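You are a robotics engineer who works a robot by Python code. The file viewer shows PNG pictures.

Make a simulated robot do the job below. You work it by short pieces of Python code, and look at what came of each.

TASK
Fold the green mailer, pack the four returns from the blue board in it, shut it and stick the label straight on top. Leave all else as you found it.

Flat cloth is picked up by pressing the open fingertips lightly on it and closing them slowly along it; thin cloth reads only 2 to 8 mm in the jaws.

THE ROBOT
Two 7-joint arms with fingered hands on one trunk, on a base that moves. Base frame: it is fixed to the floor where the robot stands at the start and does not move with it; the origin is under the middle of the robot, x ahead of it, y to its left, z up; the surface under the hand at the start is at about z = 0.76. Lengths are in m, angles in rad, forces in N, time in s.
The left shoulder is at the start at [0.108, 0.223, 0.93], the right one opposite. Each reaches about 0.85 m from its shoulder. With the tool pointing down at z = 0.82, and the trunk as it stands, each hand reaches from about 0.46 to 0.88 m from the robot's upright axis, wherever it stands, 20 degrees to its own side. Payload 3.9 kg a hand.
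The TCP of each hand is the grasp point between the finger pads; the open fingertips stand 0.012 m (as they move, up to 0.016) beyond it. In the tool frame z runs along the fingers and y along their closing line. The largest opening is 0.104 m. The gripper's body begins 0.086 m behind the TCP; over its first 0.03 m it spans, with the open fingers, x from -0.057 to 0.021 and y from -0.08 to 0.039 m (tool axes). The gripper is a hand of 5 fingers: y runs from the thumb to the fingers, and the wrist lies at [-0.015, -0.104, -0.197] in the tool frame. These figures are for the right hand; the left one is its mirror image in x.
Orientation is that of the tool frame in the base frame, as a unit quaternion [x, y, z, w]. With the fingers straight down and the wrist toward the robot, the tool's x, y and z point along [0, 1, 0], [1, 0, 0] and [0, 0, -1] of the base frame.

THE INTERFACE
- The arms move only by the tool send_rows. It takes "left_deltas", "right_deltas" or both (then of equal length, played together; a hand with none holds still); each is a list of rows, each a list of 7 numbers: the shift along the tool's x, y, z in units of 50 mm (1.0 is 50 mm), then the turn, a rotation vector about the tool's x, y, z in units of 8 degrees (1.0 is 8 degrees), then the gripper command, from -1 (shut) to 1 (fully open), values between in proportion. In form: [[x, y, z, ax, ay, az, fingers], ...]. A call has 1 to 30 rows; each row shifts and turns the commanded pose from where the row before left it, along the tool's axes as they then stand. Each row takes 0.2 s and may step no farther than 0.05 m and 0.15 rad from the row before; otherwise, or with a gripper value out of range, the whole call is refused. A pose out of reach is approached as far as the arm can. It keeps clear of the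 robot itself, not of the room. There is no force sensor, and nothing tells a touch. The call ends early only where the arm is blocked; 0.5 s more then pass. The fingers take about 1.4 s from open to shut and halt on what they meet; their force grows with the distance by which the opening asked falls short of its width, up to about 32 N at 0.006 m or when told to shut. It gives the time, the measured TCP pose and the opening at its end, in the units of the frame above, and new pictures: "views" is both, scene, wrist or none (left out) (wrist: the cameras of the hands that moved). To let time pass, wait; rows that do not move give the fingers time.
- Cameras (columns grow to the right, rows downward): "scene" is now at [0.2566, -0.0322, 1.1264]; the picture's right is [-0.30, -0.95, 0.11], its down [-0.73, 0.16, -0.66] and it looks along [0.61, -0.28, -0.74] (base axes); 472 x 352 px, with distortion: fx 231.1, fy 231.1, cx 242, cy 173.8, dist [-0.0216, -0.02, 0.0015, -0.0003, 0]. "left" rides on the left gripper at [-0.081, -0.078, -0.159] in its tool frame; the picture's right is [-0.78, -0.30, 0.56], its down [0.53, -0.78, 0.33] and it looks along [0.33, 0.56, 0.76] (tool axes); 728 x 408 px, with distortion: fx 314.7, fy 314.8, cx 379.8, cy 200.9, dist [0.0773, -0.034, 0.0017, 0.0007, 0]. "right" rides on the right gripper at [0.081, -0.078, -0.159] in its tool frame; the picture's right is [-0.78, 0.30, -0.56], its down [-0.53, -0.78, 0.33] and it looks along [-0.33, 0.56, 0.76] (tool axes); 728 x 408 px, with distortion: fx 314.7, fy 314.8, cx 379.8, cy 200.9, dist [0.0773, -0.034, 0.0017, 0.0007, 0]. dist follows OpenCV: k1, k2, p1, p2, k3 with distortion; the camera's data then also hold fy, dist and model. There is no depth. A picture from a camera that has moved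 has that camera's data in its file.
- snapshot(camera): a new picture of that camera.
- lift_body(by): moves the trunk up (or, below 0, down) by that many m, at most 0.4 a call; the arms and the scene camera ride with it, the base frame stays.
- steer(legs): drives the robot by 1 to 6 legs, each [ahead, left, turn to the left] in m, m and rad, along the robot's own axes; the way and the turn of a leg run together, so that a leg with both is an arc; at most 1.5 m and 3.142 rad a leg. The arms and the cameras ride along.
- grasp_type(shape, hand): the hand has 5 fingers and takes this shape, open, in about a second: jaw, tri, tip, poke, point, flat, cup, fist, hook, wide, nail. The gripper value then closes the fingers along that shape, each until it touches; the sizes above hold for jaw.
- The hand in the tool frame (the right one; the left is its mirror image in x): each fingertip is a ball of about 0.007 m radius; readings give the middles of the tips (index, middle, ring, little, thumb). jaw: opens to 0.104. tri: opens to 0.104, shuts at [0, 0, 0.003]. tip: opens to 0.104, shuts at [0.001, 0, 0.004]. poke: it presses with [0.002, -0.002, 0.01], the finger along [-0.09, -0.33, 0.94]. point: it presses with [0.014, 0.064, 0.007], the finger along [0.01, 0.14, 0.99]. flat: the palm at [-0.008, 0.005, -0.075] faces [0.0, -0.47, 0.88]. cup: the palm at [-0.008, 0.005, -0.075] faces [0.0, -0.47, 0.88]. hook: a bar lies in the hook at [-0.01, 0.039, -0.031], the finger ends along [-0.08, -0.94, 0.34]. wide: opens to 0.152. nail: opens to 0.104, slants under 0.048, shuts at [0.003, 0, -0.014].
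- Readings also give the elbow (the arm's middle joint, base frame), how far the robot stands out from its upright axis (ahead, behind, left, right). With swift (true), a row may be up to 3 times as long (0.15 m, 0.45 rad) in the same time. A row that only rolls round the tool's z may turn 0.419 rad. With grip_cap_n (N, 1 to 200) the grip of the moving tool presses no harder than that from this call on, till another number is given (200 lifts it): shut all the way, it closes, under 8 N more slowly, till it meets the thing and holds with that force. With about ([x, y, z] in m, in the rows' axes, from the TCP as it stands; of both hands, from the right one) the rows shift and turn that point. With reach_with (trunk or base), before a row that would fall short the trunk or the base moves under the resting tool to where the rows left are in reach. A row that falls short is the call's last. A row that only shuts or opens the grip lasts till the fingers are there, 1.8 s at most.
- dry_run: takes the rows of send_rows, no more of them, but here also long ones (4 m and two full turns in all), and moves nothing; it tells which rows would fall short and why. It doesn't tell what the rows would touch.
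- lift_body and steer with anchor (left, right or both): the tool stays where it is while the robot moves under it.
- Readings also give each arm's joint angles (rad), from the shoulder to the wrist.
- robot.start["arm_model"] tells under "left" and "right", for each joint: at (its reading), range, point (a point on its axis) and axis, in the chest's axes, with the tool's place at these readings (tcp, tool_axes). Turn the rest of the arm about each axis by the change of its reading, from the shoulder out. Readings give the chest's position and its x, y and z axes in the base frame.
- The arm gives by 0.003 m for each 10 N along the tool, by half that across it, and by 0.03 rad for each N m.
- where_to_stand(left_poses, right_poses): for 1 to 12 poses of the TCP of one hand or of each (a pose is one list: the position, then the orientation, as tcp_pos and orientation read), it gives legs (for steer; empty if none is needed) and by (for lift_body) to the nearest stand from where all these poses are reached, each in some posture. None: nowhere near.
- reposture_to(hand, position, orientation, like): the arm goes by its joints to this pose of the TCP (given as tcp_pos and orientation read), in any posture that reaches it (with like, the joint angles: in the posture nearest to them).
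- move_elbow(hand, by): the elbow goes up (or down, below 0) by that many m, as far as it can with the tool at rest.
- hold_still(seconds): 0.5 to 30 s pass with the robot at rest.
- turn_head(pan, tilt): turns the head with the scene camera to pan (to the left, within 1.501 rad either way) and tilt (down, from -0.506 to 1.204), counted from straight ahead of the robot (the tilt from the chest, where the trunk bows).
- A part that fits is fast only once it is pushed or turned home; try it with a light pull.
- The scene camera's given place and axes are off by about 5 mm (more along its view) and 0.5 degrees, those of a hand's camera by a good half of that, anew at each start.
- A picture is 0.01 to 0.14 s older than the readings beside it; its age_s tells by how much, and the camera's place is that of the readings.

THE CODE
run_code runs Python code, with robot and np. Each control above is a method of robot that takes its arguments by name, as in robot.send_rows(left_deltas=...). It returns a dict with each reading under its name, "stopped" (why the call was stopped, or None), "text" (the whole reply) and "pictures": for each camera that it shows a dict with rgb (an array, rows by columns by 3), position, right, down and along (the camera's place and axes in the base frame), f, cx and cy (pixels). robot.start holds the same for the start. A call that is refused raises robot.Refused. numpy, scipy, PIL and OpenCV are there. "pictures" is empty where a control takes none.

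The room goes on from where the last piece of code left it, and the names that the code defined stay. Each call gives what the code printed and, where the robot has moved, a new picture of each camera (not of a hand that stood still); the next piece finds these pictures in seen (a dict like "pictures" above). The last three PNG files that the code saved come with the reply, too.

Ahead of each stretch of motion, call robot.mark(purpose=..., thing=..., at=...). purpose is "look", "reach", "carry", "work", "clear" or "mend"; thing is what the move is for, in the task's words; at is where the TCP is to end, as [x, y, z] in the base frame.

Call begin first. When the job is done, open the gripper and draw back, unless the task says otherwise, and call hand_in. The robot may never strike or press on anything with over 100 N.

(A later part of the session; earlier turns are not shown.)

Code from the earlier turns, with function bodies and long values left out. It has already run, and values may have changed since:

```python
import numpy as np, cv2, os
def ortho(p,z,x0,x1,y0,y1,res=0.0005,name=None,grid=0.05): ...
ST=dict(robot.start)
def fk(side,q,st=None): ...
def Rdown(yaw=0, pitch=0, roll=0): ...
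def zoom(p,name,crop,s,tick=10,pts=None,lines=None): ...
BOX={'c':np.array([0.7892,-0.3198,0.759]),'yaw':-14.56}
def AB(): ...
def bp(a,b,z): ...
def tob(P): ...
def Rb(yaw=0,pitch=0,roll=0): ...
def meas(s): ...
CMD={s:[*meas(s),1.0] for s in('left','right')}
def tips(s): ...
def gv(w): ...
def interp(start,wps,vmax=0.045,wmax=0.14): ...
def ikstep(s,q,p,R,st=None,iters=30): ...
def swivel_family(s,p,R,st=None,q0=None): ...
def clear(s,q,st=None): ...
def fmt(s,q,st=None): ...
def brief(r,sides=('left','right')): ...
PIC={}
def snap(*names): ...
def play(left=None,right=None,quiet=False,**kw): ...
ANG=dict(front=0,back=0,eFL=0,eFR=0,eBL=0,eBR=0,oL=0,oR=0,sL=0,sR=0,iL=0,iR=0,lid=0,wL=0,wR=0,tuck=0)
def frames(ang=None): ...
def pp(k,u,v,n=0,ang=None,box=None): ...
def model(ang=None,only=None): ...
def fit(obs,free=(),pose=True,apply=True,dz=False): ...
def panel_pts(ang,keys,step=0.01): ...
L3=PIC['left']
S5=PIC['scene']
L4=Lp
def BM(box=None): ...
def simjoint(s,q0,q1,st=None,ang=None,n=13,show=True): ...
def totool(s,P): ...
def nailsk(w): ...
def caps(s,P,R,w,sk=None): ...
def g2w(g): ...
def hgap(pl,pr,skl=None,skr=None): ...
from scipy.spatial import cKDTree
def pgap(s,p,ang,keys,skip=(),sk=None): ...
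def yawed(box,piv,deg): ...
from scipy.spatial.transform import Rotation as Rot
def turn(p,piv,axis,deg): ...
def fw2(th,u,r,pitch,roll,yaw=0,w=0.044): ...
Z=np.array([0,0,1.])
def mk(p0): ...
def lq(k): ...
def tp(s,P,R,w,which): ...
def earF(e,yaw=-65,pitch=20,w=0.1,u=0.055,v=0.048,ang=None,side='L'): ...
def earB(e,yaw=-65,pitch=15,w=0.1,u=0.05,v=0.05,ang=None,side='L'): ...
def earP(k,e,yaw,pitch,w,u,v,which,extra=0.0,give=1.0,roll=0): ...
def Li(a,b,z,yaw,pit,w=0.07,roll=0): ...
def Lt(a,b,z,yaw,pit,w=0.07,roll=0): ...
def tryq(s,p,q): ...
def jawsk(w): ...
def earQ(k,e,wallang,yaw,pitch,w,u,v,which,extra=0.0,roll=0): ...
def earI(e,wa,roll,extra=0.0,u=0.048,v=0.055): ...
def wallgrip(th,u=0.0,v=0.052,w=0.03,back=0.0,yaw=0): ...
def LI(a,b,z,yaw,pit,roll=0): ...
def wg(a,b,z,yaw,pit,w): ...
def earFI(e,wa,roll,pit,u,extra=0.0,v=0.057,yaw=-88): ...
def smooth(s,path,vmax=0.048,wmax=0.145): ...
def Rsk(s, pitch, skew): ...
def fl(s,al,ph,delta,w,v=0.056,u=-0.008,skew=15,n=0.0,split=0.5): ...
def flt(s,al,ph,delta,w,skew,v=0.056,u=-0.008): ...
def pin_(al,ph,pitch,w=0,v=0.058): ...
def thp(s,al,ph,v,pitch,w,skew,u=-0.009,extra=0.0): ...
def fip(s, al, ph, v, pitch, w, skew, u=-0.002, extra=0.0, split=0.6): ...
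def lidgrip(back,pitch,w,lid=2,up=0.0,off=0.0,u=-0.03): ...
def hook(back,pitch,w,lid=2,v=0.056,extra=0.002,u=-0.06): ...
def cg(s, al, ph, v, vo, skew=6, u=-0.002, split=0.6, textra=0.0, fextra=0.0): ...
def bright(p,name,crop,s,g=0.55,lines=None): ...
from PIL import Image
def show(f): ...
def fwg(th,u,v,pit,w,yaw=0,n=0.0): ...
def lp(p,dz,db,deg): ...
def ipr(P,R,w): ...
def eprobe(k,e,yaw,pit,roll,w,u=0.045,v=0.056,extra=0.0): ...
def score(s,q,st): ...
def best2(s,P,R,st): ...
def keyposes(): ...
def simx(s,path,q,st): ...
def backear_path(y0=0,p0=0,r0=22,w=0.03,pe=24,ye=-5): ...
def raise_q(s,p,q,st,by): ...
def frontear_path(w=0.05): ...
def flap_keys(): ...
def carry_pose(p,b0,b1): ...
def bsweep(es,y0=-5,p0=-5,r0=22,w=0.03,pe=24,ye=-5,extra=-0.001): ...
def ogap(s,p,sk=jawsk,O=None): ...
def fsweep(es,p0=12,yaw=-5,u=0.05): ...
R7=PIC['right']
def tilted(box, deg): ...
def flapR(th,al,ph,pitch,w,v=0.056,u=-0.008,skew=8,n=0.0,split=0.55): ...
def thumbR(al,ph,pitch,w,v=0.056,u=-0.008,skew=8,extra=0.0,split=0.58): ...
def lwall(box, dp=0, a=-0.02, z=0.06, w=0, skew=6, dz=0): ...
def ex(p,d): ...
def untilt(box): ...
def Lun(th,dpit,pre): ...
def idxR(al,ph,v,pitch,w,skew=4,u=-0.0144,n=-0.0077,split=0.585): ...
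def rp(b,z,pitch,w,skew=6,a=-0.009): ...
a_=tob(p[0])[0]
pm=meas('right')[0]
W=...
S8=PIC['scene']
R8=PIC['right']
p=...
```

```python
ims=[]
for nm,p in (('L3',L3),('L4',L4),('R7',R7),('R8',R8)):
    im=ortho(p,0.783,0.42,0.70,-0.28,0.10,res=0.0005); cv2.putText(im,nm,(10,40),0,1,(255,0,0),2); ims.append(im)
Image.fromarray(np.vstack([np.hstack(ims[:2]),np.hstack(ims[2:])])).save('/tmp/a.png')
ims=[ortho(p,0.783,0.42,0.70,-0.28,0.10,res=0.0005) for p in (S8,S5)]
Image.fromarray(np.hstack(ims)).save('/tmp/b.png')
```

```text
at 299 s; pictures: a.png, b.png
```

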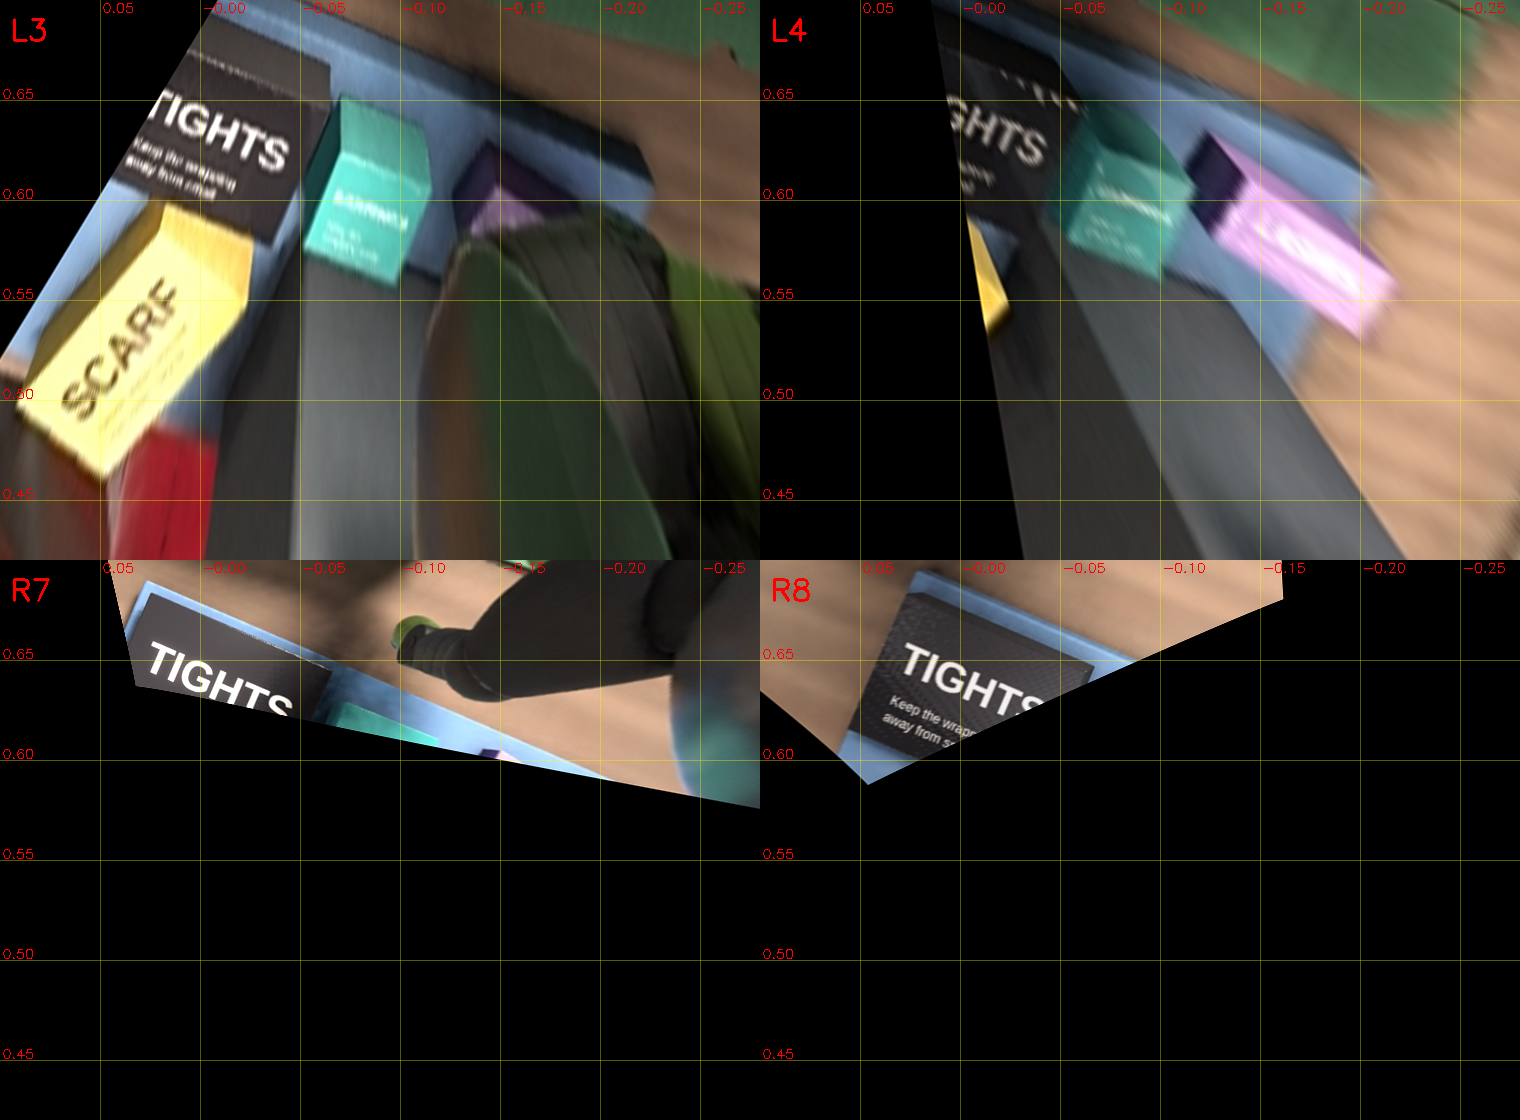

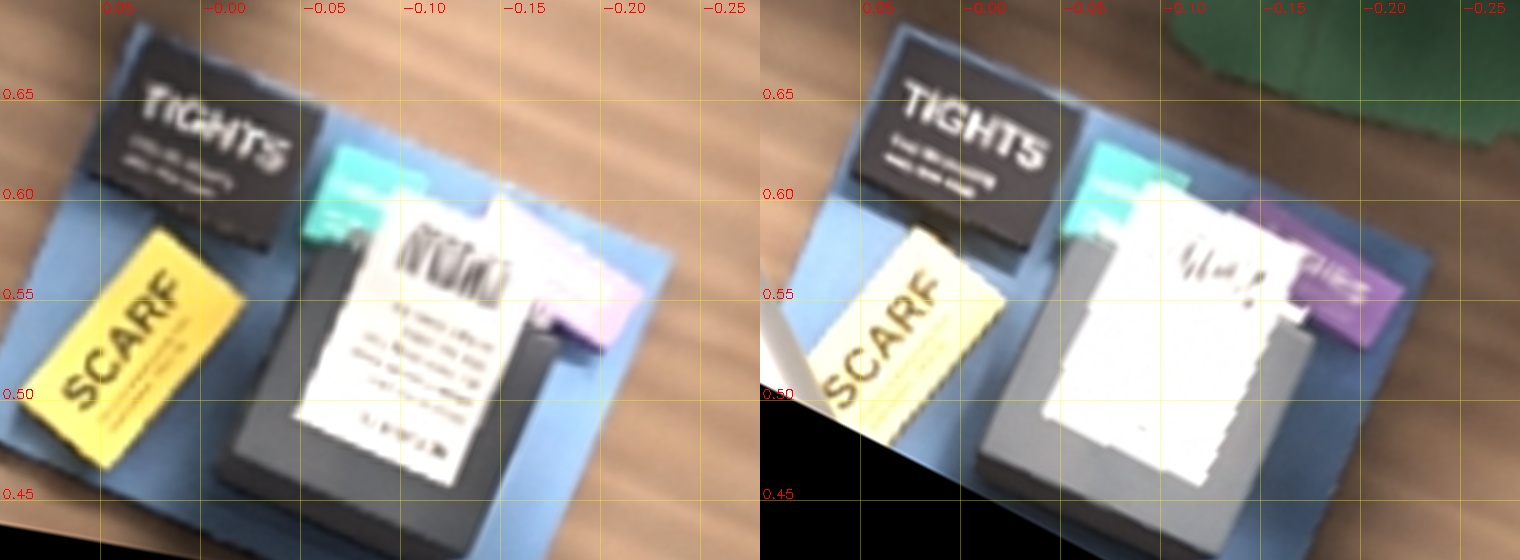

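```python
def rectc(c,yaw,L,Wd):
    e1=np.array([np.cos(np.radians(yaw)),np.sin(np.radians(yaw))]); e2=np.array([-e1[1],e1[0]]); c=np.array(c)
    return np.array([c+e1*L/2+e2*Wd/2,c+e1*L/2-e2*Wd/2,c-e1*L/2-e2*Wd/2,c-e1*L/2+e2*Wd/2])
IT={'tights':dict(c=(0.6306,-0.005),yaw=-23,L=0.074,W=0.099,top=0.783),'scarf':dict(c=(0.5245,0.0335),yaw=-38.5,L=0.111,W=0.055,top=0.782),
    'ear':dict(c=(0.595,-0.0835),yaw=-22,L=0.051,W=0.051,top=0.7845),'lash':dict(c=(0.564,-0.1755),yaw=-32.5,L=0.0345,W=0.089,top=0.781)}
def prism(C,z0,z1,step=0.003):
    C=np.array(C); n1=int(np.linalg.norm(C[1]-C[0])/step)+2; n2=int(np.linalg.norm(C[3]-C[0])/step)+2
    s,t=np.meshgrid(np.linspace(0,1,n1),np.linspace(0,1,n2)); s=s.reshape(-1,1); t=t.reshape(-1,1)
    T=(1-s)*(1-t)*C[0]+s*(1-t)*C[1]+s*t*C[2]+(1-s)*t*C[3]; out=[np.c_[T,np.full(len(T),z1)]]
    if z1>z0:
        E=np.vstack([np.linspace(C[i-1],C[i],int(np.linalg.norm(C[i]-C[i-1])/step)+2) for i in range(4)])
        for z in np.arange(z0,z1,step): out.append(np.c_[E,np.full(len(E),z)])
    return np.vstack(out)
PRC=[(0.466,-0.008),(0.418,-0.116),(0.513,-0.159),(0.564,-0.053)]; LBC=[(0.481,-0.038),(0.451,-0.108),(0.554,-0.154),(0.586,-0.085)]
OBS={'printer':prism(PRC,0.769,0.843),'label':prism(LBC,0.843,0.843)}
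for k,v in IT.items(): OBS[k]=prism(rectc(v['c'],v['yaw'],v['L'],v['W']),0.769,v['top'])
TREE={k:cKDTree(v) for k,v in OBS.items()}
def gaps(s,p,keys,sk=jawsk):
    a,ra,na=caps(s,p[0],p[1],g2w(p[2]),sk); o={}
    for k in keys:
        d=TREE[k].query(a)[0]-ra; i=d.argmin(); o[k]=(round(float(d[i]),3),str(na[i]))
    return o
def Rab(yaw,pitch=0,lean=0):
    # absolute yaw; lean>0 tips the wrist away from the robot (+n)
    R=Rdown(yaw,pitch,0); nv=np.array([0.942,-0.335,0])
    for sg in (1,-1):
        M=R@Rot.from_rotvec([0,sg*np.radians(lean),0]).as_matrix()
        if -(M[:,2]-R[:,2])@nv*lean>=0: return M
def grasp(it,yaw,w,along=0,lean=0,z=0.7815,pitch=0):
    v=IT[it]; R0_=Rdown(yaw,0,0); xd=R0_[:,0]*np.sign(R0_[:,0]@np.array([0.942,-0.335,0]) if abs(R0_[:,0]@np.array([0.942,-0.335,0]))>0.3 else 1)
    return (np.r_[v['c'],z]+xd*along,Rab(yaw,pitch,lean),gv(w))
for al in (0,-0.015,-0.03):
  for yw in (-128.5,-120):
    p=grasp('scarf',yw,0.068,al); print('scarf L',al,yw,gaps('left',p,['printer','label','tights','scarf']))
for s,yw in (('left',-23),('right',-23)):
    p=grasp('tights',yw,0.088); print('tights',s,gaps(s,p,['printer','label','ear','tights']))
for s,yw in (('left',-112),('right',68)):
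  for al,ln_ in ((0.003,10),(0.006,15),(0.008,20)):
    p=grasp('ear',yw,0.066,al,ln_); print('ear',s,al,ln_,gaps(s,p,['printer','label','lash','ear']))
for s,yw in (('left',-122.5),('right',57.5)):
  for al,ln_ in ((-0.002,0),(-0.002,10),(-0.002,15)):
    p=grasp('lash',yw,0.104,al,ln_); print('lash',s,al,ln_,gaps(s,p,['printer','label','ear','lash']))
```

```text
scarf L 0 -128.5 {'printer': (0.001, 'r'), 'label': (0.023, 'l'), 'tights': (0.042, 'l'), 'scarf': (0.007, 'rtip')}
scarf L 0 -120 {'printer': (0.004, 'r'), 'label': (0.028, 'l'), 'tights': (0.034, 'l'), 'scarf': (0.002, 'rtip')}
scarf L -0.015 -128.5 {'printer': (0.005, 'r'), 'label': (0.027, 'l'), 'tights': (0.055, 'l'), 'scarf': (0.007, 'mtip')}
scarf L -0.015 -120 {'printer': (0.005, 'r'), 'label': (0.03, 'l'), 'tights': (0.048, 'l'), 'scarf': (0.004, 'rtip')}
scarf L -0.03 -128.5 {'printer': (0.008, 'r'), 'label': (0.03, 'l'), 'tights': (0.069, 'l'), 'scarf': (0.007, 'rtip')}
scarf L -0.03 -120 {'printer': (0.007, 'r'), 'label': (0.031, 'l'), 'tights': (0.063, 'l'), 'scarf': (0.002, 'ttip')}
tights left {'printer': (0.054, 't'), 'label': (0.074, 't'), 'ear': (0.054, 'itip'), 'tights': (0.007, 'rtip')}
tights right {'printer': (0.045, 'p'), 'label': (0.046, 'p'), 'ear': (0.028, 'l'), 'tights': (0.007, 'mtip')}
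ear left 0.003 10 {'printer': (0.033, 'itip'), 'label': (0.008, 'i'), 'lash': (0.003, 'itip'), 'ear': (0.008, 'mtip')}
ear left 0.006 15 {'printer': (0.036, 'itip'), 'label': (0.016, 'i'), 'lash': (0.003, 'itip'), 'ear': (0.008, 'mtip')}
ear left 0.008 20 {'printer': (0.038, 'itip'), 'label': (0.023, 'i'), 'lash': (0.004, 'itip'), 'ear': (0.008, 'itip')}
ear right 0.003 10 {'printer': (0.037, 'itip'), 'label': (0.008, 't'), 'lash': (0.002, 'ttip'), 'ear': (0.008, 'mtip')}
ear right 0.006 15 {'printer': (0.039, 'itip'), 'label': (0.016, 't'), 'lash': (0.003, 'ttip'), 'ear': (0.008, 'mtip')}
ear right 0.008 20 {'printer': (0.041, 'itip'), 'label': (0.023, 't'), 'lash': (0.003, 'ttip'), 'ear': (0.008, 'itip')}
lash left -0.002 0 {'printer': (0.036, 'p'), 'label': (0.006, 't'), 'ear': (0.004, 'ttip'), 'lash': (0.008, 'mtip')}
lash left -0.002 10 {'printer': (0.05, 'p'), 'label': (0.017, 't'), 'ear': (0.004, 'ttip'), 'lash': (0.008, 'mtip')}
lash left -0.002 15 {'printer': (0.05, 'ttip'), 'label': (0.023, 't'), 'ear': (0.004, 'ttip'), 'lash': (0.008, 'itip')}
lash right -0.002 0 {'printer': (0.038, 't'), 'label': (0.006, 'i'), 'ear': (0.005, 'itip'), 'lash': (0.008, 'mtip')}
lash right -0.002 10 {'printer': (0.045, 'itip'), 'label': (0.017, 'i'), 'ear': (0.005, 'itip'), 'lash': (0.008, 'mtip')}
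lash right -0.002 15 {'printer': (0.045, 'itip'), 'label': (0.022, 'i'), 'ear': (0.005, 'itip'), 'lash': (0.008, 'itip')}
at 299 s; pictures: none, as the robot has not moved
```

```python
Lp=PIC['left']; Rr=PIC['right']
obs=[(Rr,'floor',-0.119,-0.0784,210,257),(Rr,'front',-0.116,0.0768,241,212),(Rr,'front',0.116,0.0768,356,43),(Rr,'oR',-0.0774,0.0776,246,221),(Rr,'lid',0.1083,0.1485,598,61),(Rr,'wL',0.1163,0.07,544,42),
  (Lp,'floor',0.119,-0.0784,496,218),(Lp,'front',-0.116,0.0768,324,65),(Lp,'front',0.116,0.0768,434,156),(Lp,'oR',-0.0774,0.0776,318,67)]
fit(obs,['front','lid','wL'])
FB=dict(BOX,rx=0,ry=0); A,B=AB()
def wingp(s,e,h,th=0,w=0,u=0.098,v=0.048,tilt=15,n=0.0,lidfollow=1.0):
    k='wL' if s=='left' else 'wR'; a=dict(ANG); a['lid']=th+(90-ANG['back']); a[k]=e
    P=pp(k,u,v,n,a); a2=dict(a); a2[k]=h; a2['lid']=th*lidfollow+(90-ANG['back']); O,U,V,N=frames(a2)[k]; M=BM()
    z=-(M@V); y=-(M@N); x=np.cross(y,z); R=np.c_[x,y,z]
    for sg in (1,-1):
        R2=R@Rot.from_rotvec([0,sg*np.radians(tilt),0]).as_matrix()
        if (R2[:,2]-R[:,2])@(M@U)*tilt<=0: break
    return (P,R2,gv(w) if w>0 else -1.0),a
def flist(s,p,seeds,ev=3):
    for qq in seeds:
        f=swivel_family(s,p[0],p[1],None,qq)
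        if f: print('  fam'); [print('     ',fmt(s,q)) for q in f[::ev]]
SL=[[0.8,0.5,-0.9,1.3,-1.5,1.3,1.6],[0.8,0.5,-0.9,1.3,1.5,-1.3,-1.2]]; SR=[[0.7,0.1,-0.4,1.2,1.2,-1.3,-1.0]]
for s,S_ in (('left',SL),('right',SR)):
    for e,h,th in ((0,20,-3),(90,62,5),(90,62,45)):
        p,a=wingp(s,e,h,th); print(s,e,h,th,np.round(tob(p[0]),3),'wrist',np.round(tob(p[0]+p[1]@np.array([0.015 if s=='left' else -0.015,-0.104,-0.197])),3)); flist(s,p,S_,4)
```

```text
box [0.8525 0.021  0.761 ] yaw -15.81 moved [ 0.9 -0.6  0. ] {'front': np.float64(86.1), 'lid': np.float64(7.8), 'wL': np.float64(14.9)} res [-2.5  0.5 -1.1  1.6  0.5 -1.9  2.7  0.6 -0.   0.1 -0.3  0.3  2.1  0.7 -1.5 -2.4  0.1  1.7 -0.  -0.5]
left 0 20 -3 [0.091 0.154 0.178] wrist [-0.071  0.3    0.223]
  fam
      [ 0.96  0.9  -1.19  1.22  2.79 -0.27 -0.17] elbow [0.609 0.468 1.067] card/printer/sign/table [0.704 0.46  0.815 0.195]
      [ 0.73  0.79 -0.74  1.22  2.09 -0.41  0.28] elbow [0.59  0.451 1.018] card/printer/sign/table [0.704 0.451 0.815 0.195]
      [ 0.56  0.5  -0.14  1.22  1.49 -0.75  0.42] elbow [0.569 0.385 0.953] card/printer/sign/table [0.704 0.406 0.815 0.193]
      [ 0.63  0.1   0.47  1.22  0.99 -1.16  0.25] elbow [0.573 0.267 0.934] card/printer/sign/table [0.664 0.309 0.815 0.174]
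      [ 0.9  -0.18  1.09  1.22  0.49 -1.45 -0.08] elbow [0.607 0.172 0.991] card/printer/sign/table [0.59  0.266 0.786 0.195]
      [ 1.27 -0.24  1.74  1.22 -0.03 -1.54 -0.46] elbow [0.65  0.143 1.086] card/printer/sign/table [0.582 0.323 0.745 0.195]
      [ 1.61 -0.06  2.37  1.22 -0.56 -1.42 -0.85] elbow [0.686 0.187 1.182] card/printer/sign/table [0.65  0.424 0.779 0.195]
left 90 62 5 [0.03  0.106 0.174] wrist [-0.193  0.105  0.191]
  fam
      [ 0.45  0.67 -0.84  1.83 -0.64 -0.98  2.87] elbow [0.538 0.434 0.955] card/printer/sign/table [0.626 0.281 0.732 0.178]
      [ 0.16  0.27 -0.29  1.83 -0.61 -0.67  2.3 ] elbow [0.453 0.342 0.88 ] card/printer/sign/table [0.626 0.281 0.732 0.12 ]
      [ 0.12 -0.13  0.06  1.83 -0.29 -0.47  1.56] elbow [0.408 0.227 0.87 ] card/printer/sign/table [0.584 0.226 0.732 0.11 ]
  fam
      [ 1.45  0.72 -2.2   1.83  2.8   1.39  0.5 ] elbow [0.668 0.409 1.142] card/printer/sign/table [0.626 0.281 0.732 0.178]
      [ 0.93  0.83 -1.5   1.83  2.61  1.21  0.11] elbow [0.611 0.45  1.046] card/printer/sign/table [0.626 0.281 0.732 0.178]
      [ 0.43  0.66 -0.82  1.83  2.5   0.97 -0.29] elbow [0.535 0.431 0.951] card/printer/sign/table [0.626 0.281 0.732 0.178]
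      [ 0.16  0.25 -0.28  1.83  2.53  0.65 -0.87] elbow [0.45  0.337 0.878] card/printer/sign/table [0.626 0.281 0.732 0.118]
left 90 62 45 [-0.017  0.105  0.116] wrist [-0.199  0.105 -0.014]
  fam
      [ 1.04  0.36 -2.37  1.11  2.41  1.95  1.04] elbow [0.646 0.309 1.015] card/printer/sign/table [ 0.639  0.276  0.74  -0.014]
      [ 0.74  0.5  -1.71  1.11  1.84  1.67  0.86] elbow [0.593 0.362 0.965] card/printer/sign/table [ 0.639  0.276  0.74  -0.014]
      [ 0.4   0.43 -1.01  1.11  1.32  1.33  0.86] elbow [0.519 0.364 0.912] card/printer/sign/table [ 0.639  0.276  0.74  -0.014]
      [ 0.18  0.19 -0.39  1.11  0.71  1.04  1.05] elbow [0.452 0.313 0.876] card/printer/sign/table [ 0.636  0.273  0.74  -0.014]
      [ 0.14 -0.1   0.12  1.11  0.    0.93  1.41] elbow [0.419 0.233 0.87 ] card/printer/sign/table [ 0.59   0.226  0.74  -0.013]
  fam
      [ 1.04  0.36 -2.37  1.11  2.41  1.95  1.04] elbow [0.646 0.31  1.015] card/printer/sign/table [ 0.639  0.276  0.74  -0.014]
      [ 0.74  0.5  -1.7   1.11  1.84  1.67  0.86] elbow [0.593 0.363 0.964] card/printer/sign/table [ 0.639  0.276  0.74  -0.014]
      [ 0.4   0.43 -1.01  1.11  1.31  1.33  0.86] elbow [0.519 0.364 0.912] card/printer/sign/table [ 0.639  0.276  0.74  -0.014]
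      [ 0.18  0.19 -0.39  1.11  0.7   1.04  1.05] elbow [0.452 0.312 0.875] card/printer/sign/table [ 0.635  0.273  0.74  -0.014]
      [ 0.14 -0.11  0.12  1.11  0.    0.93  1.41] elbow [0.419 0.233 0.87 ] card/printer/sign/table [ 0.59   0.226  0.74  -0.014]
right 0 20 -3 [ 0.091 -0.154  0.178] wrist [-0.071 -0.3    0.223]
  fam
      [ 1.06  0.63 -1.4   1.42 -0.21 -0.25  2.87] elbow [ 0.44  -0.384  1.055] card/printer/sign/table [0.037 0.215 0.354 0.195]
      [ 0.87  0.57 -1.08  1.42  0.32 -0.26  2.12] elbow [ 0.423 -0.365  1.01 ] card/printer/sign/table [0.033 0.2   0.354 0.195]
      [ 0.65  0.41 -0.66  1.42  0.73 -0.41  1.38] elbow [ 0.408 -0.316  0.954] card/printer/sign/table [0.067 0.168 0.354 0.194]
      [ 0.49  0.02 -0.1   1.43  0.76 -0.72  0.76] elbow [ 0.412 -0.2    0.909] card/printer/sign/table [0.174 0.103 0.354 0.149]
right 90 62 5 [ 0.03  -0.106  0.174] wrist [-0.193 -0.105  0.191]
  fam
      [ 1.11  0.26 -1.74  1.59  2.78  1.59  0.12] elbow [ 0.511 -0.288  1.039] card/printer/sign/table [0.13  0.123 0.461 0.178]
      [ 0.65  0.2  -1.14  1.59  2.37  1.32 -0.29] elbow [ 0.431 -0.248  0.934] card/printer/sign/table [0.135 0.098 0.508 0.174]
      [ 0.27 -0.13 -0.59  1.59  2.03  0.89 -0.64] elbow [ 0.36  -0.126  0.883] card/printer/sign/table [0.236 0.054 0.508 0.123]
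right 90 62 45 [-0.017 -0.106  0.116] wrist [-0.199 -0.105 -0.014]
at 299 s; pictures: none, as the robot has not moved
```

```python
def up(p,dz,g=None): return (p[0]+dz*Z,p[1],p[2] if g is None else g)
GS=grasp('scarf',-128.5,0.068,-0.022,0,pitch=1.5); GS=(GS[0]-0.003*GS[1][:,1],GS[1],GS[2])
print(gaps('left',GS,['printer','label','tights','scarf']))
PS=(bp(0.010-0.022,0.040,0.004+0.0135),Rb(-90,1.5,0),gv(0.068))
print(pgap('left',PS,ANG,['iL','front','lid','wL','back'],sk=jawsk))
pc=CMD['left']; pm=meas('left')[0]
W=[(pm,pc[1],gv(0.03)),(pm+0.02*Z,pc[1],gv(0.04)),(pm+0.055*Z,pc[1],gv(0.05)),up(GS,0.085),up(GS,0.03),GS]
path=smooth('left',W); q,t=simx('left',path,ST['left_joint angles'],None); print(len(path),t)
path2=interp(GS,[up(GS,0.03),up(GS,0.11),up(PS,0.105),PS]); q,t=simx('left',path2,q,None); print(t)
qL_after=q
GE=grasp('ear',68,0.066,0.006,13,pitch=1.5); GL=grasp('lash',57.5,0.104,-0.002,10,pitch=2)
print(gaps('right',GE,['printer','label','lash','ear']),gaps('right',GL,['printer','label','lash']))
for nm,p in (('GE',GE),('GL',GL)):
    print(nm); flist('right',p,SR,2)
```

```text
{'printer': (0.01, 'r'), 'label': (0.032, 'l'), 'tights': (0.061, 'l'), 'scarf': (0.004, 'rtip')}
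{'iL': (0.009, 't'), 'front': (0.053, 'itip'), 'lid': (0.037, 'w'), 'wL': (0.014, 'w'), 'back': (0.042, 'l')}
14 card 0.470 prn 0.111 tab 0.125 err 0.000 |q6| 1.17 jump 0.27 marg 0.22 q [ 0.55  0.68 -1.18  2.12 -1.93  1.17  2.33]
card 0.471 prn 0.126 tab 0.123 err 0.000 |q6| 1.22 jump 0.21 marg 0.19 q [ 0.94  0.41 -0.92  0.94 -1.58  1.28  1.78]
{'printer': (0.039, 'itip'), 'label': (0.014, 't'), 'lash': (0.002, 'ttip'), 'ear': (0.008, 'itip')} {'printer': (0.045, 'itip'), 'label': (0.017, 'i'), 'lash': (0.008, 'itip')}
GE
  fam
      [ 1.65  0.52 -2.44  1.78  2.69 -0.28 -1.25] elbow [ 0.496 -0.374  1.193] card/printer/sign/table [0.153 0.068 0.423 0.119]
      [ 1.56  0.59 -2.3   1.78  2.34 -0.35 -0.96] elbow [ 0.48  -0.389  1.171] card/printer/sign/table [0.13  0.068 0.425 0.12 ]
      [ 1.42  0.68 -2.09  1.78  2.02 -0.47 -0.74] elbow [ 0.456 -0.404  1.137] card/printer/sign/table [0.097 0.068 0.429 0.12 ]
      [ 1.2   0.74 -1.79  1.78  1.78 -0.65 -0.62] elbow [ 0.426 -0.412  1.091] card/printer/sign/table [0.054 0.068 0.435 0.119]
      [ 0.95  0.75 -1.45  1.78  1.61 -0.85 -0.59] elbow [ 0.397 -0.406  1.043] card/printer/sign/table [0.032 0.068 0.441 0.119]
      [ 0.7   0.69 -1.11  1.78  1.46 -1.06 -0.6 ] elbow [ 0.369 -0.385  0.993] card/printer/sign/table [0.039 0.068 0.443 0.119]
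      [ 0.48  0.57 -0.79  1.78  1.3  -1.29 -0.65] elbow [ 0.345 -0.346  0.944] card/printer/sign/table [0.055 0.068 0.443 0.119]
      [ 0.32  0.37 -0.5   1.78  1.12 -1.54 -0.74] elbow [ 0.328 -0.286  0.903] card/printer/sign/table [0.092 0.068 0.443 0.119]
      [ 0.22  0.14 -0.25  1.78  0.91 -1.77 -0.88] elbow [ 0.325 -0.212  0.878] card/printer/sign/table [0.152 0.068 0.443 0.118]
      [ 0.19 -0.11 -0.02  1.78  0.65 -1.95 -1.08] elbow [ 0.335 -0.137  0.875] card/printer/sign/table [0.215 0.068 0.443 0.115]
GL
  fam
      [ 1.68  0.86 -2.51  1.93  2.52 -0.2  -1.22] elbow [ 0.408 -0.441  1.197] card/printer/sign/table [0.073 0.07  0.429 0.121]
      [ 1.59  0.93 -2.37  1.93  2.17 -0.27 -0.93] elbow [ 0.389 -0.45   1.178] card/printer/sign/table [0.061 0.07  0.429 0.121]
      [ 1.41  1.01 -2.12  1.93  1.9  -0.4  -0.73] elbow [ 0.362 -0.458  1.148] card/printer/sign/table [0.044 0.07  0.429 0.121]
      [ 1.15  1.06 -1.78  1.93  1.73 -0.55 -0.65] elbow [ 0.334 -0.459  1.113] card/printer/sign/table [0.033 0.07  0.429 0.121]
      [ 0.86  1.07 -1.42  1.93  1.62 -0.7  -0.63] elbow [ 0.31  -0.454  1.077] card/printer/sign/table [0.031 0.07  0.429 0.121]
      [ 0.58  1.02 -1.06  1.93  1.52 -0.86 -0.63] elbow [ 0.287 -0.439  1.039] card/printer/sign/table [0.034 0.07  0.429 0.121]
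      [ 0.33  0.9  -0.71  1.93  1.41 -1.06 -0.65] elbow [ 0.266 -0.412  0.993] card/printer/sign/table [0.041 0.07  0.429 0.121]
      [ 0.15  0.7  -0.4   1.93  1.28 -1.3  -0.71] elbow [ 0.25  -0.363  0.942] card/printer/sign/table [0.054 0.07  0.429 0.121]
      [ 0.07  0.44 -0.15  1.93  1.11 -1.57 -0.82] elbow [ 0.25  -0.294  0.897] card/printer/sign/table [0.082 0.07  0.429 0.121]
      [ 0.06  0.17  0.07  1.93  0.91 -1.82 -0.98] elbow [ 0.268 -0.215  0.871] card/printer/sign/table [0.12  0.07  0.429 0.111]
at 299 s; pictures: none, as the robot has not moved
```

```python
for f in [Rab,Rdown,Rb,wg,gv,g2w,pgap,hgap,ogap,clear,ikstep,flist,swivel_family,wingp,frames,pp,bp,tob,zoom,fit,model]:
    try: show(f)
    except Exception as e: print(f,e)
print(ANG); print(BOX)
print(IT)
from PIL import Image
p,=snap('scene')
Image.fromarray(p['rgb']).resize((944,704),Image.LANCZOS).save('scene_now.png')
```

```text
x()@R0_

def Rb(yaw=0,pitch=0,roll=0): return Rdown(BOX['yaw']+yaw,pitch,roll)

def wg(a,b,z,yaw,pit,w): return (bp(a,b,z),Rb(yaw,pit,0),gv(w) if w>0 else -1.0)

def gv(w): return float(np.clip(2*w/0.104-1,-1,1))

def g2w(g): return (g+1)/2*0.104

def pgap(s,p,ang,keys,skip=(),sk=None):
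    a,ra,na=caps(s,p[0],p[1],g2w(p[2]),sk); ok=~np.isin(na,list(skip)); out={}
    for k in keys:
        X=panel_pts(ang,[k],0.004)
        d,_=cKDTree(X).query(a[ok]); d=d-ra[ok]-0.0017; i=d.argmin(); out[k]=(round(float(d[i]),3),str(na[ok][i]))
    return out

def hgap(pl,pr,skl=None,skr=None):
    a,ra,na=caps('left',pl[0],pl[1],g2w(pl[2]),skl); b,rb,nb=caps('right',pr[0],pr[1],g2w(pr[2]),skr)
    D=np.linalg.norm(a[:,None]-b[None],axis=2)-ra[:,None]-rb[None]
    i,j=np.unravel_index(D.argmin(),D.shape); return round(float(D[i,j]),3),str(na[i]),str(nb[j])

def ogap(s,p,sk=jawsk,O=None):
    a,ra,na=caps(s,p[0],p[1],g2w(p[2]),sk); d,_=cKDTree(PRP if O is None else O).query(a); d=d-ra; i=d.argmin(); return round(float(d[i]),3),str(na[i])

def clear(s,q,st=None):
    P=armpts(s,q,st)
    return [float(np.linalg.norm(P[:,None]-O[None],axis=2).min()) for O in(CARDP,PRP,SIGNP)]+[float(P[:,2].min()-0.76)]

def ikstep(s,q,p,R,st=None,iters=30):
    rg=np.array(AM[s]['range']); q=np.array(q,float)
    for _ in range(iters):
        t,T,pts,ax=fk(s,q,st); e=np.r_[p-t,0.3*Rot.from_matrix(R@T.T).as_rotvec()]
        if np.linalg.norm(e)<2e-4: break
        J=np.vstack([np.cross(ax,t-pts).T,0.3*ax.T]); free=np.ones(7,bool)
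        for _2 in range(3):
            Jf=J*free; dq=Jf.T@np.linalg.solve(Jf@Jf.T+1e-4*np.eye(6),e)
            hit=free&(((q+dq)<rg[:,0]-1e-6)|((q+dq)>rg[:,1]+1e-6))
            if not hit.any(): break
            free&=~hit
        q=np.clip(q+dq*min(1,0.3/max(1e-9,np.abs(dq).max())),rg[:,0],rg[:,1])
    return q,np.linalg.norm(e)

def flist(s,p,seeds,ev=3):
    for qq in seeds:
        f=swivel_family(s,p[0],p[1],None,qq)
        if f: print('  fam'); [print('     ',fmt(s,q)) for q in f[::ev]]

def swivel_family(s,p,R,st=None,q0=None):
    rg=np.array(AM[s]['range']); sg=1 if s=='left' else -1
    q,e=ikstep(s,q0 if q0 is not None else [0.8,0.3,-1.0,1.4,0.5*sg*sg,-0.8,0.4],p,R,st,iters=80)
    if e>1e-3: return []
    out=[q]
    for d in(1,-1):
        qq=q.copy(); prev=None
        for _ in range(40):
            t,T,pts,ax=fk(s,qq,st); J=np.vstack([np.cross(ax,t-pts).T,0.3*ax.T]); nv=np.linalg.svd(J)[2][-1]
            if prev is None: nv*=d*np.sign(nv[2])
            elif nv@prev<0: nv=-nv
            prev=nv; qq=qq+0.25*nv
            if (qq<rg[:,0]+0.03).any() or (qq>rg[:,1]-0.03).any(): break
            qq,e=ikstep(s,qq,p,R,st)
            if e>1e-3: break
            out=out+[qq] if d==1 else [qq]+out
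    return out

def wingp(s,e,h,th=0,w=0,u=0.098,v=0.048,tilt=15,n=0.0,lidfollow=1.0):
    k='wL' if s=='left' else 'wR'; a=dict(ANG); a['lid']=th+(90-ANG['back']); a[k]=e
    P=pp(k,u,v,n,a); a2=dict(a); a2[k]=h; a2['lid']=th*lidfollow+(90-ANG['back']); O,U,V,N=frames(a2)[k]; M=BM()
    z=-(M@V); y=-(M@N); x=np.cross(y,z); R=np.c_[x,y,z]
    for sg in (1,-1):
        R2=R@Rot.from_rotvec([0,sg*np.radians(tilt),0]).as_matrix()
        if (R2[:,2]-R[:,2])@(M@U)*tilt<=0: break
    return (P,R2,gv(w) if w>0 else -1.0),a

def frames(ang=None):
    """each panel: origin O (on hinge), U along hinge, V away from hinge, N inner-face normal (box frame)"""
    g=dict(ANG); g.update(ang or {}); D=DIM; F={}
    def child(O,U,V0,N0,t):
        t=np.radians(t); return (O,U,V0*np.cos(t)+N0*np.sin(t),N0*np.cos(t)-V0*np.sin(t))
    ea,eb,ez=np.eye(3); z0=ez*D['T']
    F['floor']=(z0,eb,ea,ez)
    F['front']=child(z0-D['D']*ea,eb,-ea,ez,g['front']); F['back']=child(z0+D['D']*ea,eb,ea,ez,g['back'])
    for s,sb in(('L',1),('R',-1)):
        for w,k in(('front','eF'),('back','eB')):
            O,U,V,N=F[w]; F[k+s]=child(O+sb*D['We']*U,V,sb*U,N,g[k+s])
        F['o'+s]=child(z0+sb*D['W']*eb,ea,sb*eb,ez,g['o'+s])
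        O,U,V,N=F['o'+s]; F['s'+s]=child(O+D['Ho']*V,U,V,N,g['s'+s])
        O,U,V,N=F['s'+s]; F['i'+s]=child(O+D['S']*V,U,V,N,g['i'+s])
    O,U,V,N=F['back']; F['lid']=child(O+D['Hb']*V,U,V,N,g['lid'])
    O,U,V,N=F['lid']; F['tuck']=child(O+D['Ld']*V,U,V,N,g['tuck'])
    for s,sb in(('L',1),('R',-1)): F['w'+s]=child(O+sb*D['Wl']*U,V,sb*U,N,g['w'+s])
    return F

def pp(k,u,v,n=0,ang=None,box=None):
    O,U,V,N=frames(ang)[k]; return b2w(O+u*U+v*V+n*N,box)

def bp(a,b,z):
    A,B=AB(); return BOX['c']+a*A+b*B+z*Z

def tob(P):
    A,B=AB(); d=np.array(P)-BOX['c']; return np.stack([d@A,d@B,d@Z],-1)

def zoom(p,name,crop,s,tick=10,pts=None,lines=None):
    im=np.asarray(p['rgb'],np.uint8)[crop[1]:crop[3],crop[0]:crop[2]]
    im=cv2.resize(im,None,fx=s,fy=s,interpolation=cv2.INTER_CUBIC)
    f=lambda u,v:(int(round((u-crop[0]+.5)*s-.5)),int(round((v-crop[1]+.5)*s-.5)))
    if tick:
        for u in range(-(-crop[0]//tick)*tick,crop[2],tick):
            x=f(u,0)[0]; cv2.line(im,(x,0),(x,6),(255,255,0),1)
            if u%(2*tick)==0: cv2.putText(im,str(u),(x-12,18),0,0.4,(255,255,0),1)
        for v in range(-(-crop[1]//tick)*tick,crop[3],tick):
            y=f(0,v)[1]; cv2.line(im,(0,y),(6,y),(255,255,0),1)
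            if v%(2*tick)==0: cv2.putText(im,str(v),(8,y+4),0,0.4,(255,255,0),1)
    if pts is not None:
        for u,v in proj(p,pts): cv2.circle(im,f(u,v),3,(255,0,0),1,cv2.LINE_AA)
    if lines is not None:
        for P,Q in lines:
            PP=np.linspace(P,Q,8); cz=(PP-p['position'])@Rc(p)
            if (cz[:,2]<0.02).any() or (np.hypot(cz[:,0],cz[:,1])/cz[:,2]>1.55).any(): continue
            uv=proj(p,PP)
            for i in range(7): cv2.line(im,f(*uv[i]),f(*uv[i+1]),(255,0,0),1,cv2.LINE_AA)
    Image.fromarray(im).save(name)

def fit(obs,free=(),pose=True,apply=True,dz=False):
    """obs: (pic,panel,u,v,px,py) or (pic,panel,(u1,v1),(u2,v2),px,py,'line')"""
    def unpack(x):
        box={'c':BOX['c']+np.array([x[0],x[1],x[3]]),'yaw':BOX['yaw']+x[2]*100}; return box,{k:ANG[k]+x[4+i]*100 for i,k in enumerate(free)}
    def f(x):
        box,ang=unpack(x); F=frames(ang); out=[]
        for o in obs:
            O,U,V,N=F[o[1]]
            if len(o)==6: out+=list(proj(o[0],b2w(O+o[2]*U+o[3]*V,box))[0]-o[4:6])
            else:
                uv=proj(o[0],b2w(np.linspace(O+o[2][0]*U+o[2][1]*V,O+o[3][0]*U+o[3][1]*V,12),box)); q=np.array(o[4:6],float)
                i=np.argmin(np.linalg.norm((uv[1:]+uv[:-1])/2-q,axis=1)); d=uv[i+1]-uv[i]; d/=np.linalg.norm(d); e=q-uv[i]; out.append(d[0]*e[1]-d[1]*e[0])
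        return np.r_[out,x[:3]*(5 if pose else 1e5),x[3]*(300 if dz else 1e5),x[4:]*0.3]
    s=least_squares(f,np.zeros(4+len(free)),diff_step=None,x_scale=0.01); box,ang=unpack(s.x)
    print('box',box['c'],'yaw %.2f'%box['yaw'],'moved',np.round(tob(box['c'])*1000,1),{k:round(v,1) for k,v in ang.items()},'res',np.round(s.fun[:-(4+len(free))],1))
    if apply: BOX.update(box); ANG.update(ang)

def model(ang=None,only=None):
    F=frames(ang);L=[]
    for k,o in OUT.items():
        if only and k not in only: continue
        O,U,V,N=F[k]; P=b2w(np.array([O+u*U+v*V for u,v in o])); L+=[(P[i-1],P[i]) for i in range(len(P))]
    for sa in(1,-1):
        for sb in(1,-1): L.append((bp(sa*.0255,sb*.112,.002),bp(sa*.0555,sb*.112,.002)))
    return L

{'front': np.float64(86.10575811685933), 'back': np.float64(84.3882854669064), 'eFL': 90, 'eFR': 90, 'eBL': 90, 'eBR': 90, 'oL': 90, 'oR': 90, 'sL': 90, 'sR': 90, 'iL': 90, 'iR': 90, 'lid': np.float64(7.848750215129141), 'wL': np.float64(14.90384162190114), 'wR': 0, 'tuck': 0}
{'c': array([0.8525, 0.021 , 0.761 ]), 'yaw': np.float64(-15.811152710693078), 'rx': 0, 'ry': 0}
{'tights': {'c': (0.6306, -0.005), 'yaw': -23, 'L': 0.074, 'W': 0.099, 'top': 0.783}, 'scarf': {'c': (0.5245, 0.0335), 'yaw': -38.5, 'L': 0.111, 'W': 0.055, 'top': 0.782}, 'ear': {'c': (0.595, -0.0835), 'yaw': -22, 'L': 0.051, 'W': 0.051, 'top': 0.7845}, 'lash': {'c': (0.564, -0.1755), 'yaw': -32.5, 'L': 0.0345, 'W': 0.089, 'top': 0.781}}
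at 299 s; pictures: scene_now.png
```

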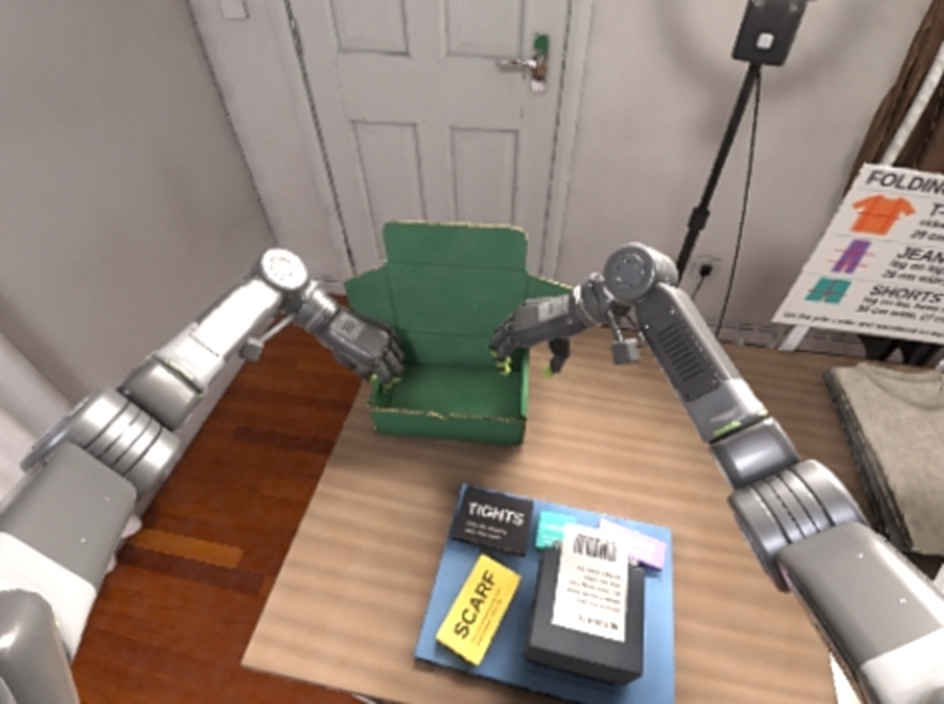

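```python
qL=np.array(ST['left_joint angles']); qR=np.array(ST['right_joint angles'])
print(fmt('left',qL)); print(fmt('right',qR))
KEYS=['printer','label','tights','scarf','ear','lash']
GT=grasp('tights',-23,0.088,pitch=1.5)
print('GT right',GT[0],gaps('right',GT,KEYS))
flist('right',GT,SR,2)
PT=(bp(0.0,-0.043,0.0175),Rb(0,1.5,0),gv(0.088))
print('PT',pgap('right',PT,{},['front','back','lid','iR','wR','tuck'],sk=jawsk))
flist('right',PT,SR,2)
```

```text
[ 0.98  0.54 -0.86  0.86 -1.39  1.51  1.34] elbow [0.647 0.364 1.036] card/printer/sign/table [0.704 0.395 0.745 0.158]
[ 0.86  0.17 -0.57  1.19  1.18 -1.42 -1.07] elbow [ 0.487 -0.26   0.989] card/printer/sign/table [0.144 0.176 0.369 0.212]
GT right [ 0.6306 -0.005   0.7815] {'printer': (0.044, 'p'), 'label': (0.045, 'p'), 'tights': (0.007, 'rtip'), 'scarf': (-0.006, 'ttip'), 'ear': (0.029, 'l'), 'lash': (0.096, 'l')}
  fam
      [ 1.75 -0.27 -2.5   1.95  0.83 -1.19  2.72] elbow [ 0.581 -0.137  1.226] card/printer/sign/table [0.319 0.069 0.532 0.126]
      [ 1.55 -0.05 -2.31  1.95  0.7  -1.41  2.49] elbow [ 0.577 -0.206  1.166] card/printer/sign/table [0.261 0.069 0.471 0.126]
      [ 1.33  0.11 -2.08  1.95  0.54 -1.59  2.24] elbow [ 0.551 -0.253  1.097] card/printer/sign/table [0.193 0.069 0.453 0.126]
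      [ 1.08  0.22 -1.84  1.95  0.34 -1.71  1.98] elbow [ 0.511 -0.274  1.029] card/printer/sign/table [0.141 0.069 0.469 0.126]
      [ 0.83  0.25 -1.59  1.95  0.13 -1.78  1.72] elbow [ 0.461 -0.272  0.969] card/printer/sign/table [0.123 0.069 0.509 0.126]
      [ 0.57  0.23 -1.34  1.95 -0.09 -1.78  1.44] elbow [ 0.407 -0.25   0.919] card/printer/sign/table [0.126 0.069 0.566 0.126]
      [ 0.33  0.14 -1.1   1.95 -0.3  -1.73  1.17] elbow [ 0.35  -0.207  0.884] card/printer/sign/table [0.157 0.069 0.63  0.124]
      [ 0.1  -0.01 -0.88  1.95 -0.51 -1.61  0.9 ] elbow [ 0.297 -0.145  0.867] card/printer/sign/table [0.216 0.069 0.63  0.107]
      [-0.1  -0.21 -0.68  1.95 -0.68 -1.44  0.65] elbow [ 0.253 -0.067  0.876] card/printer/sign/table [0.299 0.069 0.63  0.116]
PT {'front': (0.014, 't'), 'back': (0.02, 'm'), 'lid': (0.03, 'r'), 'iR': (0.013, 'l'), 'wR': (0.036, 'l'), 'tuck': (0.116, 'p')}
  fam
      [ 1.62 -0.19 -2.47  1.19  1.05 -0.75  1.93] elbow [ 0.582 -0.163  1.185] card/printer/sign/table [0.293 0.198 0.504 0.123]
      [ 1.46 -0.05 -2.16  1.19  0.84 -0.93  1.75] elbow [ 0.574 -0.204  1.139] card/printer/sign/table [0.251 0.196 0.474 0.123]
      [ 1.28  0.03 -1.84  1.19  0.63 -1.08  1.56] elbow [ 0.556 -0.225  1.085] card/printer/sign/table [0.212 0.185 0.47  0.123]
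      [ 1.08  0.06 -1.51  1.19  0.42 -1.19  1.35] elbow [ 0.531 -0.225  1.032] card/printer/sign/table [0.193 0.167 0.487 0.123]
      [ 0.88  0.01 -1.19  1.19  0.18 -1.26  1.13] elbow [ 0.503 -0.204  0.985] card/printer/sign/table [0.2   0.139 0.519 0.123]
      [ 0.71 -0.09 -0.88  1.19 -0.05 -1.27  0.9 ] elbow [ 0.474 -0.164  0.95 ] card/printer/sign/table [0.226 0.109 0.547 0.123]
      [ 0.57 -0.25 -0.57  1.19 -0.3  -1.23  0.67] elbow [ 0.45  -0.111  0.933] card/printer/sign/table [0.265 0.09  0.547 0.123]
at 299 s; pictures: none, as the robot has not moved
```

```python
def pad(a,b):
    n=max(len(a),len(b)); return a+[a[-1]]*(n-len(a)), b+[b[-1]]*(n-len(b))
def pathgap(pl,pr):
    pl,pr=pad(list(pl),list(pr)); return min((hgap(a,b,jawsk,jawsk)+(i,) for i,(a,b) in enumerate(zip(pl,pr))))
def boxgap(s,path,ang={},keys=('front','back','lid','iL','iR','oL','oR','sL','sR','wL','wR','tuck'),skip=()):
    X=panel_pts(ang,list(keys),0.004); T=cKDTree(X); best=(9,)
    for i,p in enumerate(path):
        a,ra,na=caps(s,p[0],p[1],g2w(p[2]),jawsk); ok=~np.isin(na,list(skip)); d=T.query(a[ok])[0]-ra[ok]-0.0017; j=d.argmin()
        best=min(best,(round(float(d[j]),3),str(na[ok][j]),i))
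    return best
def objgap(s,path,keys):
    o={}
    for i,p in enumerate(path):
        g=gaps(s,p,keys)
        for k in keys: o[k]=min(o.get(k,(9,)),g[k]+(i,))
    return o
brief({'clock':0})
mL=meas('left'); print(np.round(tob(CMD['left'][0]),4),np.round(tob(mL[0]),4),CMD['left'][2])
print('yaw L',np.degrees(np.arctan2(mL[1][1,1],mL[1][0,1])),'z axis',mL[1][:,2])
WR=(np.array([0.70,-0.17,0.88]),GT[1],gv(0.088))
L0=(mL[0],mL[1],-1.0)
pl=interp(L0,[(mL[0],mL[1],gv(0.05),1),(mL[0]+0.055*Z,mL[1],gv(0.06),2)])
pl+=interp(pl[-1],[up(GS,0.085)])
R0=tuple(CMD['right'])
pr=interp(R0,[R0,(bp(-0.05,-0.14,0.135),Rb(65,2,0),gv(0.06)),WR])
print(len(pl),len(pr))
print(simx('left',pl,qL,None)[1]); print(simx('right',pr,qR,None)[1])
print(pathgap(pl,pr),boxgap('left',pl[2:]),boxgap('right',pr))
print(objgap('left',pl,KEYS)); print(objgap('right',pr,KEYS))
```

```text
t 0 stopped None
left tcp(box) [-0.0185  0.1156  0.0582] off mm(a,b,z) [2.5 0.5 8.4] rot [ 0.002 -0.004  0.004] w 0.009
    q [0.983, 0.536, -0.859, 0.862, -1.389, 1.508, 1.342] clear [0.704 0.395 0.745 0.158]
right tcp(box) [-0.011  -0.1169  0.1098] off mm(a,b,z) [-2.5  1.  -1.5] rot [ 0.004  0.003 -0.005] w 0.0483
    q [0.864, 0.168, -0.572, 1.19, 1.175, -1.424, -1.07] clear [0.144 0.176 0.369 0.212]
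[-0.0209  0.1151  0.0498] [-0.0185  0.1156  0.0582] -1.0
yaw L -121.98867714904772 z axis [ 0.0283 -0.1859 -0.9822]
12 14
card 0.473 prn 0.164 tab 0.159 err 0.000 |q6| 1.29 jump 0.24 marg 0.22 q [ 0.68  0.68 -1.1   2.29 -1.82  1.31  2.52]
card 0.092 prn 0.139 tab 0.142 err 0.000 |q6| 1.42 jump 0.17 marg 0.26 q [ 0.41  0.23 -0.53  2.06 -0.02 -1.75  0.67]
Traceback (most recent call last):
  File "code282", line 28, in <module>
    print(pathgap(pl,pr),boxgap('left',pl[2:]),boxgap('right',pr))
                         ~~~~~~^^^^^^^^^^^^^^^
  File "code282", line 6, in boxgap
    X=panel_pts(ang,list(keys),0.004); T=cKDTree(X); best=(9,)
  File "code71", line 16, in panel_pts
    o=np.array(OUT[k]); O,U,V,N=F[k]
               ~~~^^^
KeyError: 'sL'
at 299 s; pictures: none, as the robot has not moved
```

```python
def boxgap(s,path,ang={},keys=('front','back','lid','iL','iR','oL','oR','wL','wR','tuck'),skip=()):
    X=panel_pts(ang,list(keys),0.004); T=cKDTree(X); best=(9,)
    for i,p in enumerate(path):
        a,ra,na=caps(s,p[0],p[1],g2w(p[2]),jawsk); ok=~np.isin(na,list(skip)); d=T.query(a[ok])[0]-ra[ok]-0.0017; j=d.argmin()
        best=min(best,(round(float(d[j]),3),str(na[ok][j]),i))
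    return best
def jpath(s,q0,q1,g,n=21,st=None):
    return [fk(s,np.array(q0)*(1-t)+np.array(q1)*t,st)[:2]+(g,) for t in np.linspace(0,1,n)]
print(boxgap('left',pl[2:]),objgap('left',pl,KEYS))
for WP in ([0.70,-0.17,0.90],[0.72,-0.15,0.92],[0.69,-0.13,0.92]):
    f=swivel_family('right',np.array(WP),GT[1],None,[1.4,0.1,-1.95,1.6,0.65,-1.39,1.96])
    print(WP)
    for q in f[:8:2]:
        print('  ',fmt('right',q)); simjoint('right',qR,q,show=False); jp=jpath('right',qR,q,gv(0.05)); print('     ',boxgap('right',jp),pathgap([L0],jp),np.round(min(p[0][2] for p in jp),3))
```

```text
(0.016, 'ttip', 2) {'printer': (0.027, 'rtip', 11), 'label': (0.044, 'rtip', 11), 'tights': (0.078, 'mtip', 8), 'scarf': (0.075, 'mtip', 11), 'ear': (0.103, 'rtip', 10), 'lash': (0.16, 'rtip', 10)}
[0.7, -0.17, 0.9]
   [ 2.09  0.32 -2.53  2.08  0.81 -0.94  2.24] elbow [ 0.506 -0.314  1.327] card/printer/sign/table [0.275 0.192 0.453 0.244]
joint move: clear [0.144 0.176 0.369 0.212] box gap 0.000 
      (0.031, 'itip', 0) (0.095, 'p', 'i', 8) 0.871
   [ 1.89  0.52 -2.27  2.08  0.79 -1.14  2.01] elbow [ 0.489 -0.369  1.266] card/printer/sign/table [0.228 0.192 0.453 0.244]
joint move: clear [0.133 0.176 0.369 0.212] box gap 0.000 
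      (0.031, 'itip', 0) (0.134, 'r', 'i', 6) 0.871
   [ 1.64  0.64 -1.96  2.08  0.72 -1.32  1.81] elbow [ 0.471 -0.398  1.198] card/printer/sign/table [0.17  0.192 0.444 0.244]
joint move: clear [0.111 0.176 0.369 0.212] box gap 0.000 
      (0.031, 'itip', 0) (0.149, 'l', 'm', 0) 0.871
   [ 1.36  0.7  -1.64  2.08  0.63 -1.47  1.62] elbow [ 0.452 -0.406  1.131] card/printer/sign/table [0.109 0.192 0.452 0.244]
joint move: clear [0.078 0.176 0.369 0.212] box gap 0.000 
      (0.031, 'itip', 0) (0.149, 'l', 'm', 0) 0.871
[0.72, -0.15, 0.92]
   [ 2.12  0.27 -2.47  2.02  0.94 -0.93  2.17] elbow [ 0.51  -0.297  1.338] card/printer/sign/table [0.302 0.215 0.462 0.264]
joint move: clear [0.144 0.176 0.369 0.212] box gap 0.000 
      (0.031, 'itip', 0) (0.09, 'p', 'itip', 8) 0.871
   [ 1.91  0.46 -2.21  2.02  0.88 -1.16  1.96] elbow [ 0.501 -0.352  1.275] card/printer/sign/table [0.251 0.215 0.455 0.264]
joint move: clear [0.137 0.176 0.369 0.212] box gap 0.000 
      (0.031, 'itip', 0) (0.129, 'p', 'i', 7) 0.871
   [ 1.66  0.57 -1.91  2.02  0.79 -1.35  1.78] elbow [ 0.488 -0.382  1.205] card/printer/sign/table [0.187 0.215 0.438 0.264]
joint move: clear [0.12  0.176 0.369 0.212] box gap 0.000 
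      (0.031, 'itip', 0) (0.149, 'l', 'm', 0) 0.871
   [ 1.39  0.61 -1.59  2.02  0.68 -1.52  1.59] elbow [ 0.473 -0.389  1.135] card/printer/sign/table [0.117 0.215 0.442 0.264]
joint move: clear [0.092 0.176 0.369 0.212] box gap 0.000 
      (0.031, 'itip', 0) (0.149, 'l', 'm', 0) 0.871
[0.69, -0.13, 0.92]
   [ 2.12  0.24 -2.45  2.13  0.91 -1.01  2.27] elbow [ 0.513 -0.289  1.341] card/printer/sign/table [0.307 0.198 0.493 0.264]
joint move: clear [0.144 0.176 0.369 0.212] box gap 0.000 
      (0.031, 'itip', 0) (0.091, 'p', 'itip', 8) 0.871
   [ 1.91  0.43 -2.19  2.13  0.86 -1.24  2.06] elbow [ 0.506 -0.346  1.275] card/printer/sign/table [0.254 0.198 0.457 0.264]
joint move: clear [0.138 0.176 0.369 0.212] box gap 0.000 
      (0.031, 'itip', 0) (0.126, 'p', 'i', 7) 0.871
   [ 1.65  0.55 -1.91  2.13  0.78 -1.44  1.87] elbow [ 0.493 -0.377  1.202] card/printer/sign/table [0.187 0.198 0.436 0.264]
joint move: clear [0.122 0.176 0.369 0.212] box gap 0.000 
      (0.031, 'itip', 0) (0.148, 'l', 'm', 1) 0.871
   [ 1.37  0.59 -1.6   2.13  0.66 -1.61  1.68] elbow [ 0.477 -0.384  1.13 ] card/printer/sign/table [0.113 0.198 0.441 0.264]
joint move: clear [0.093 0.176 0.369 0.212] box gap 0.000 
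      (0.031, 'itip', 0) (0.149, 'l', 'm', 0) 0.871
at 299 s; pictures: none, as the robot has not moved
```

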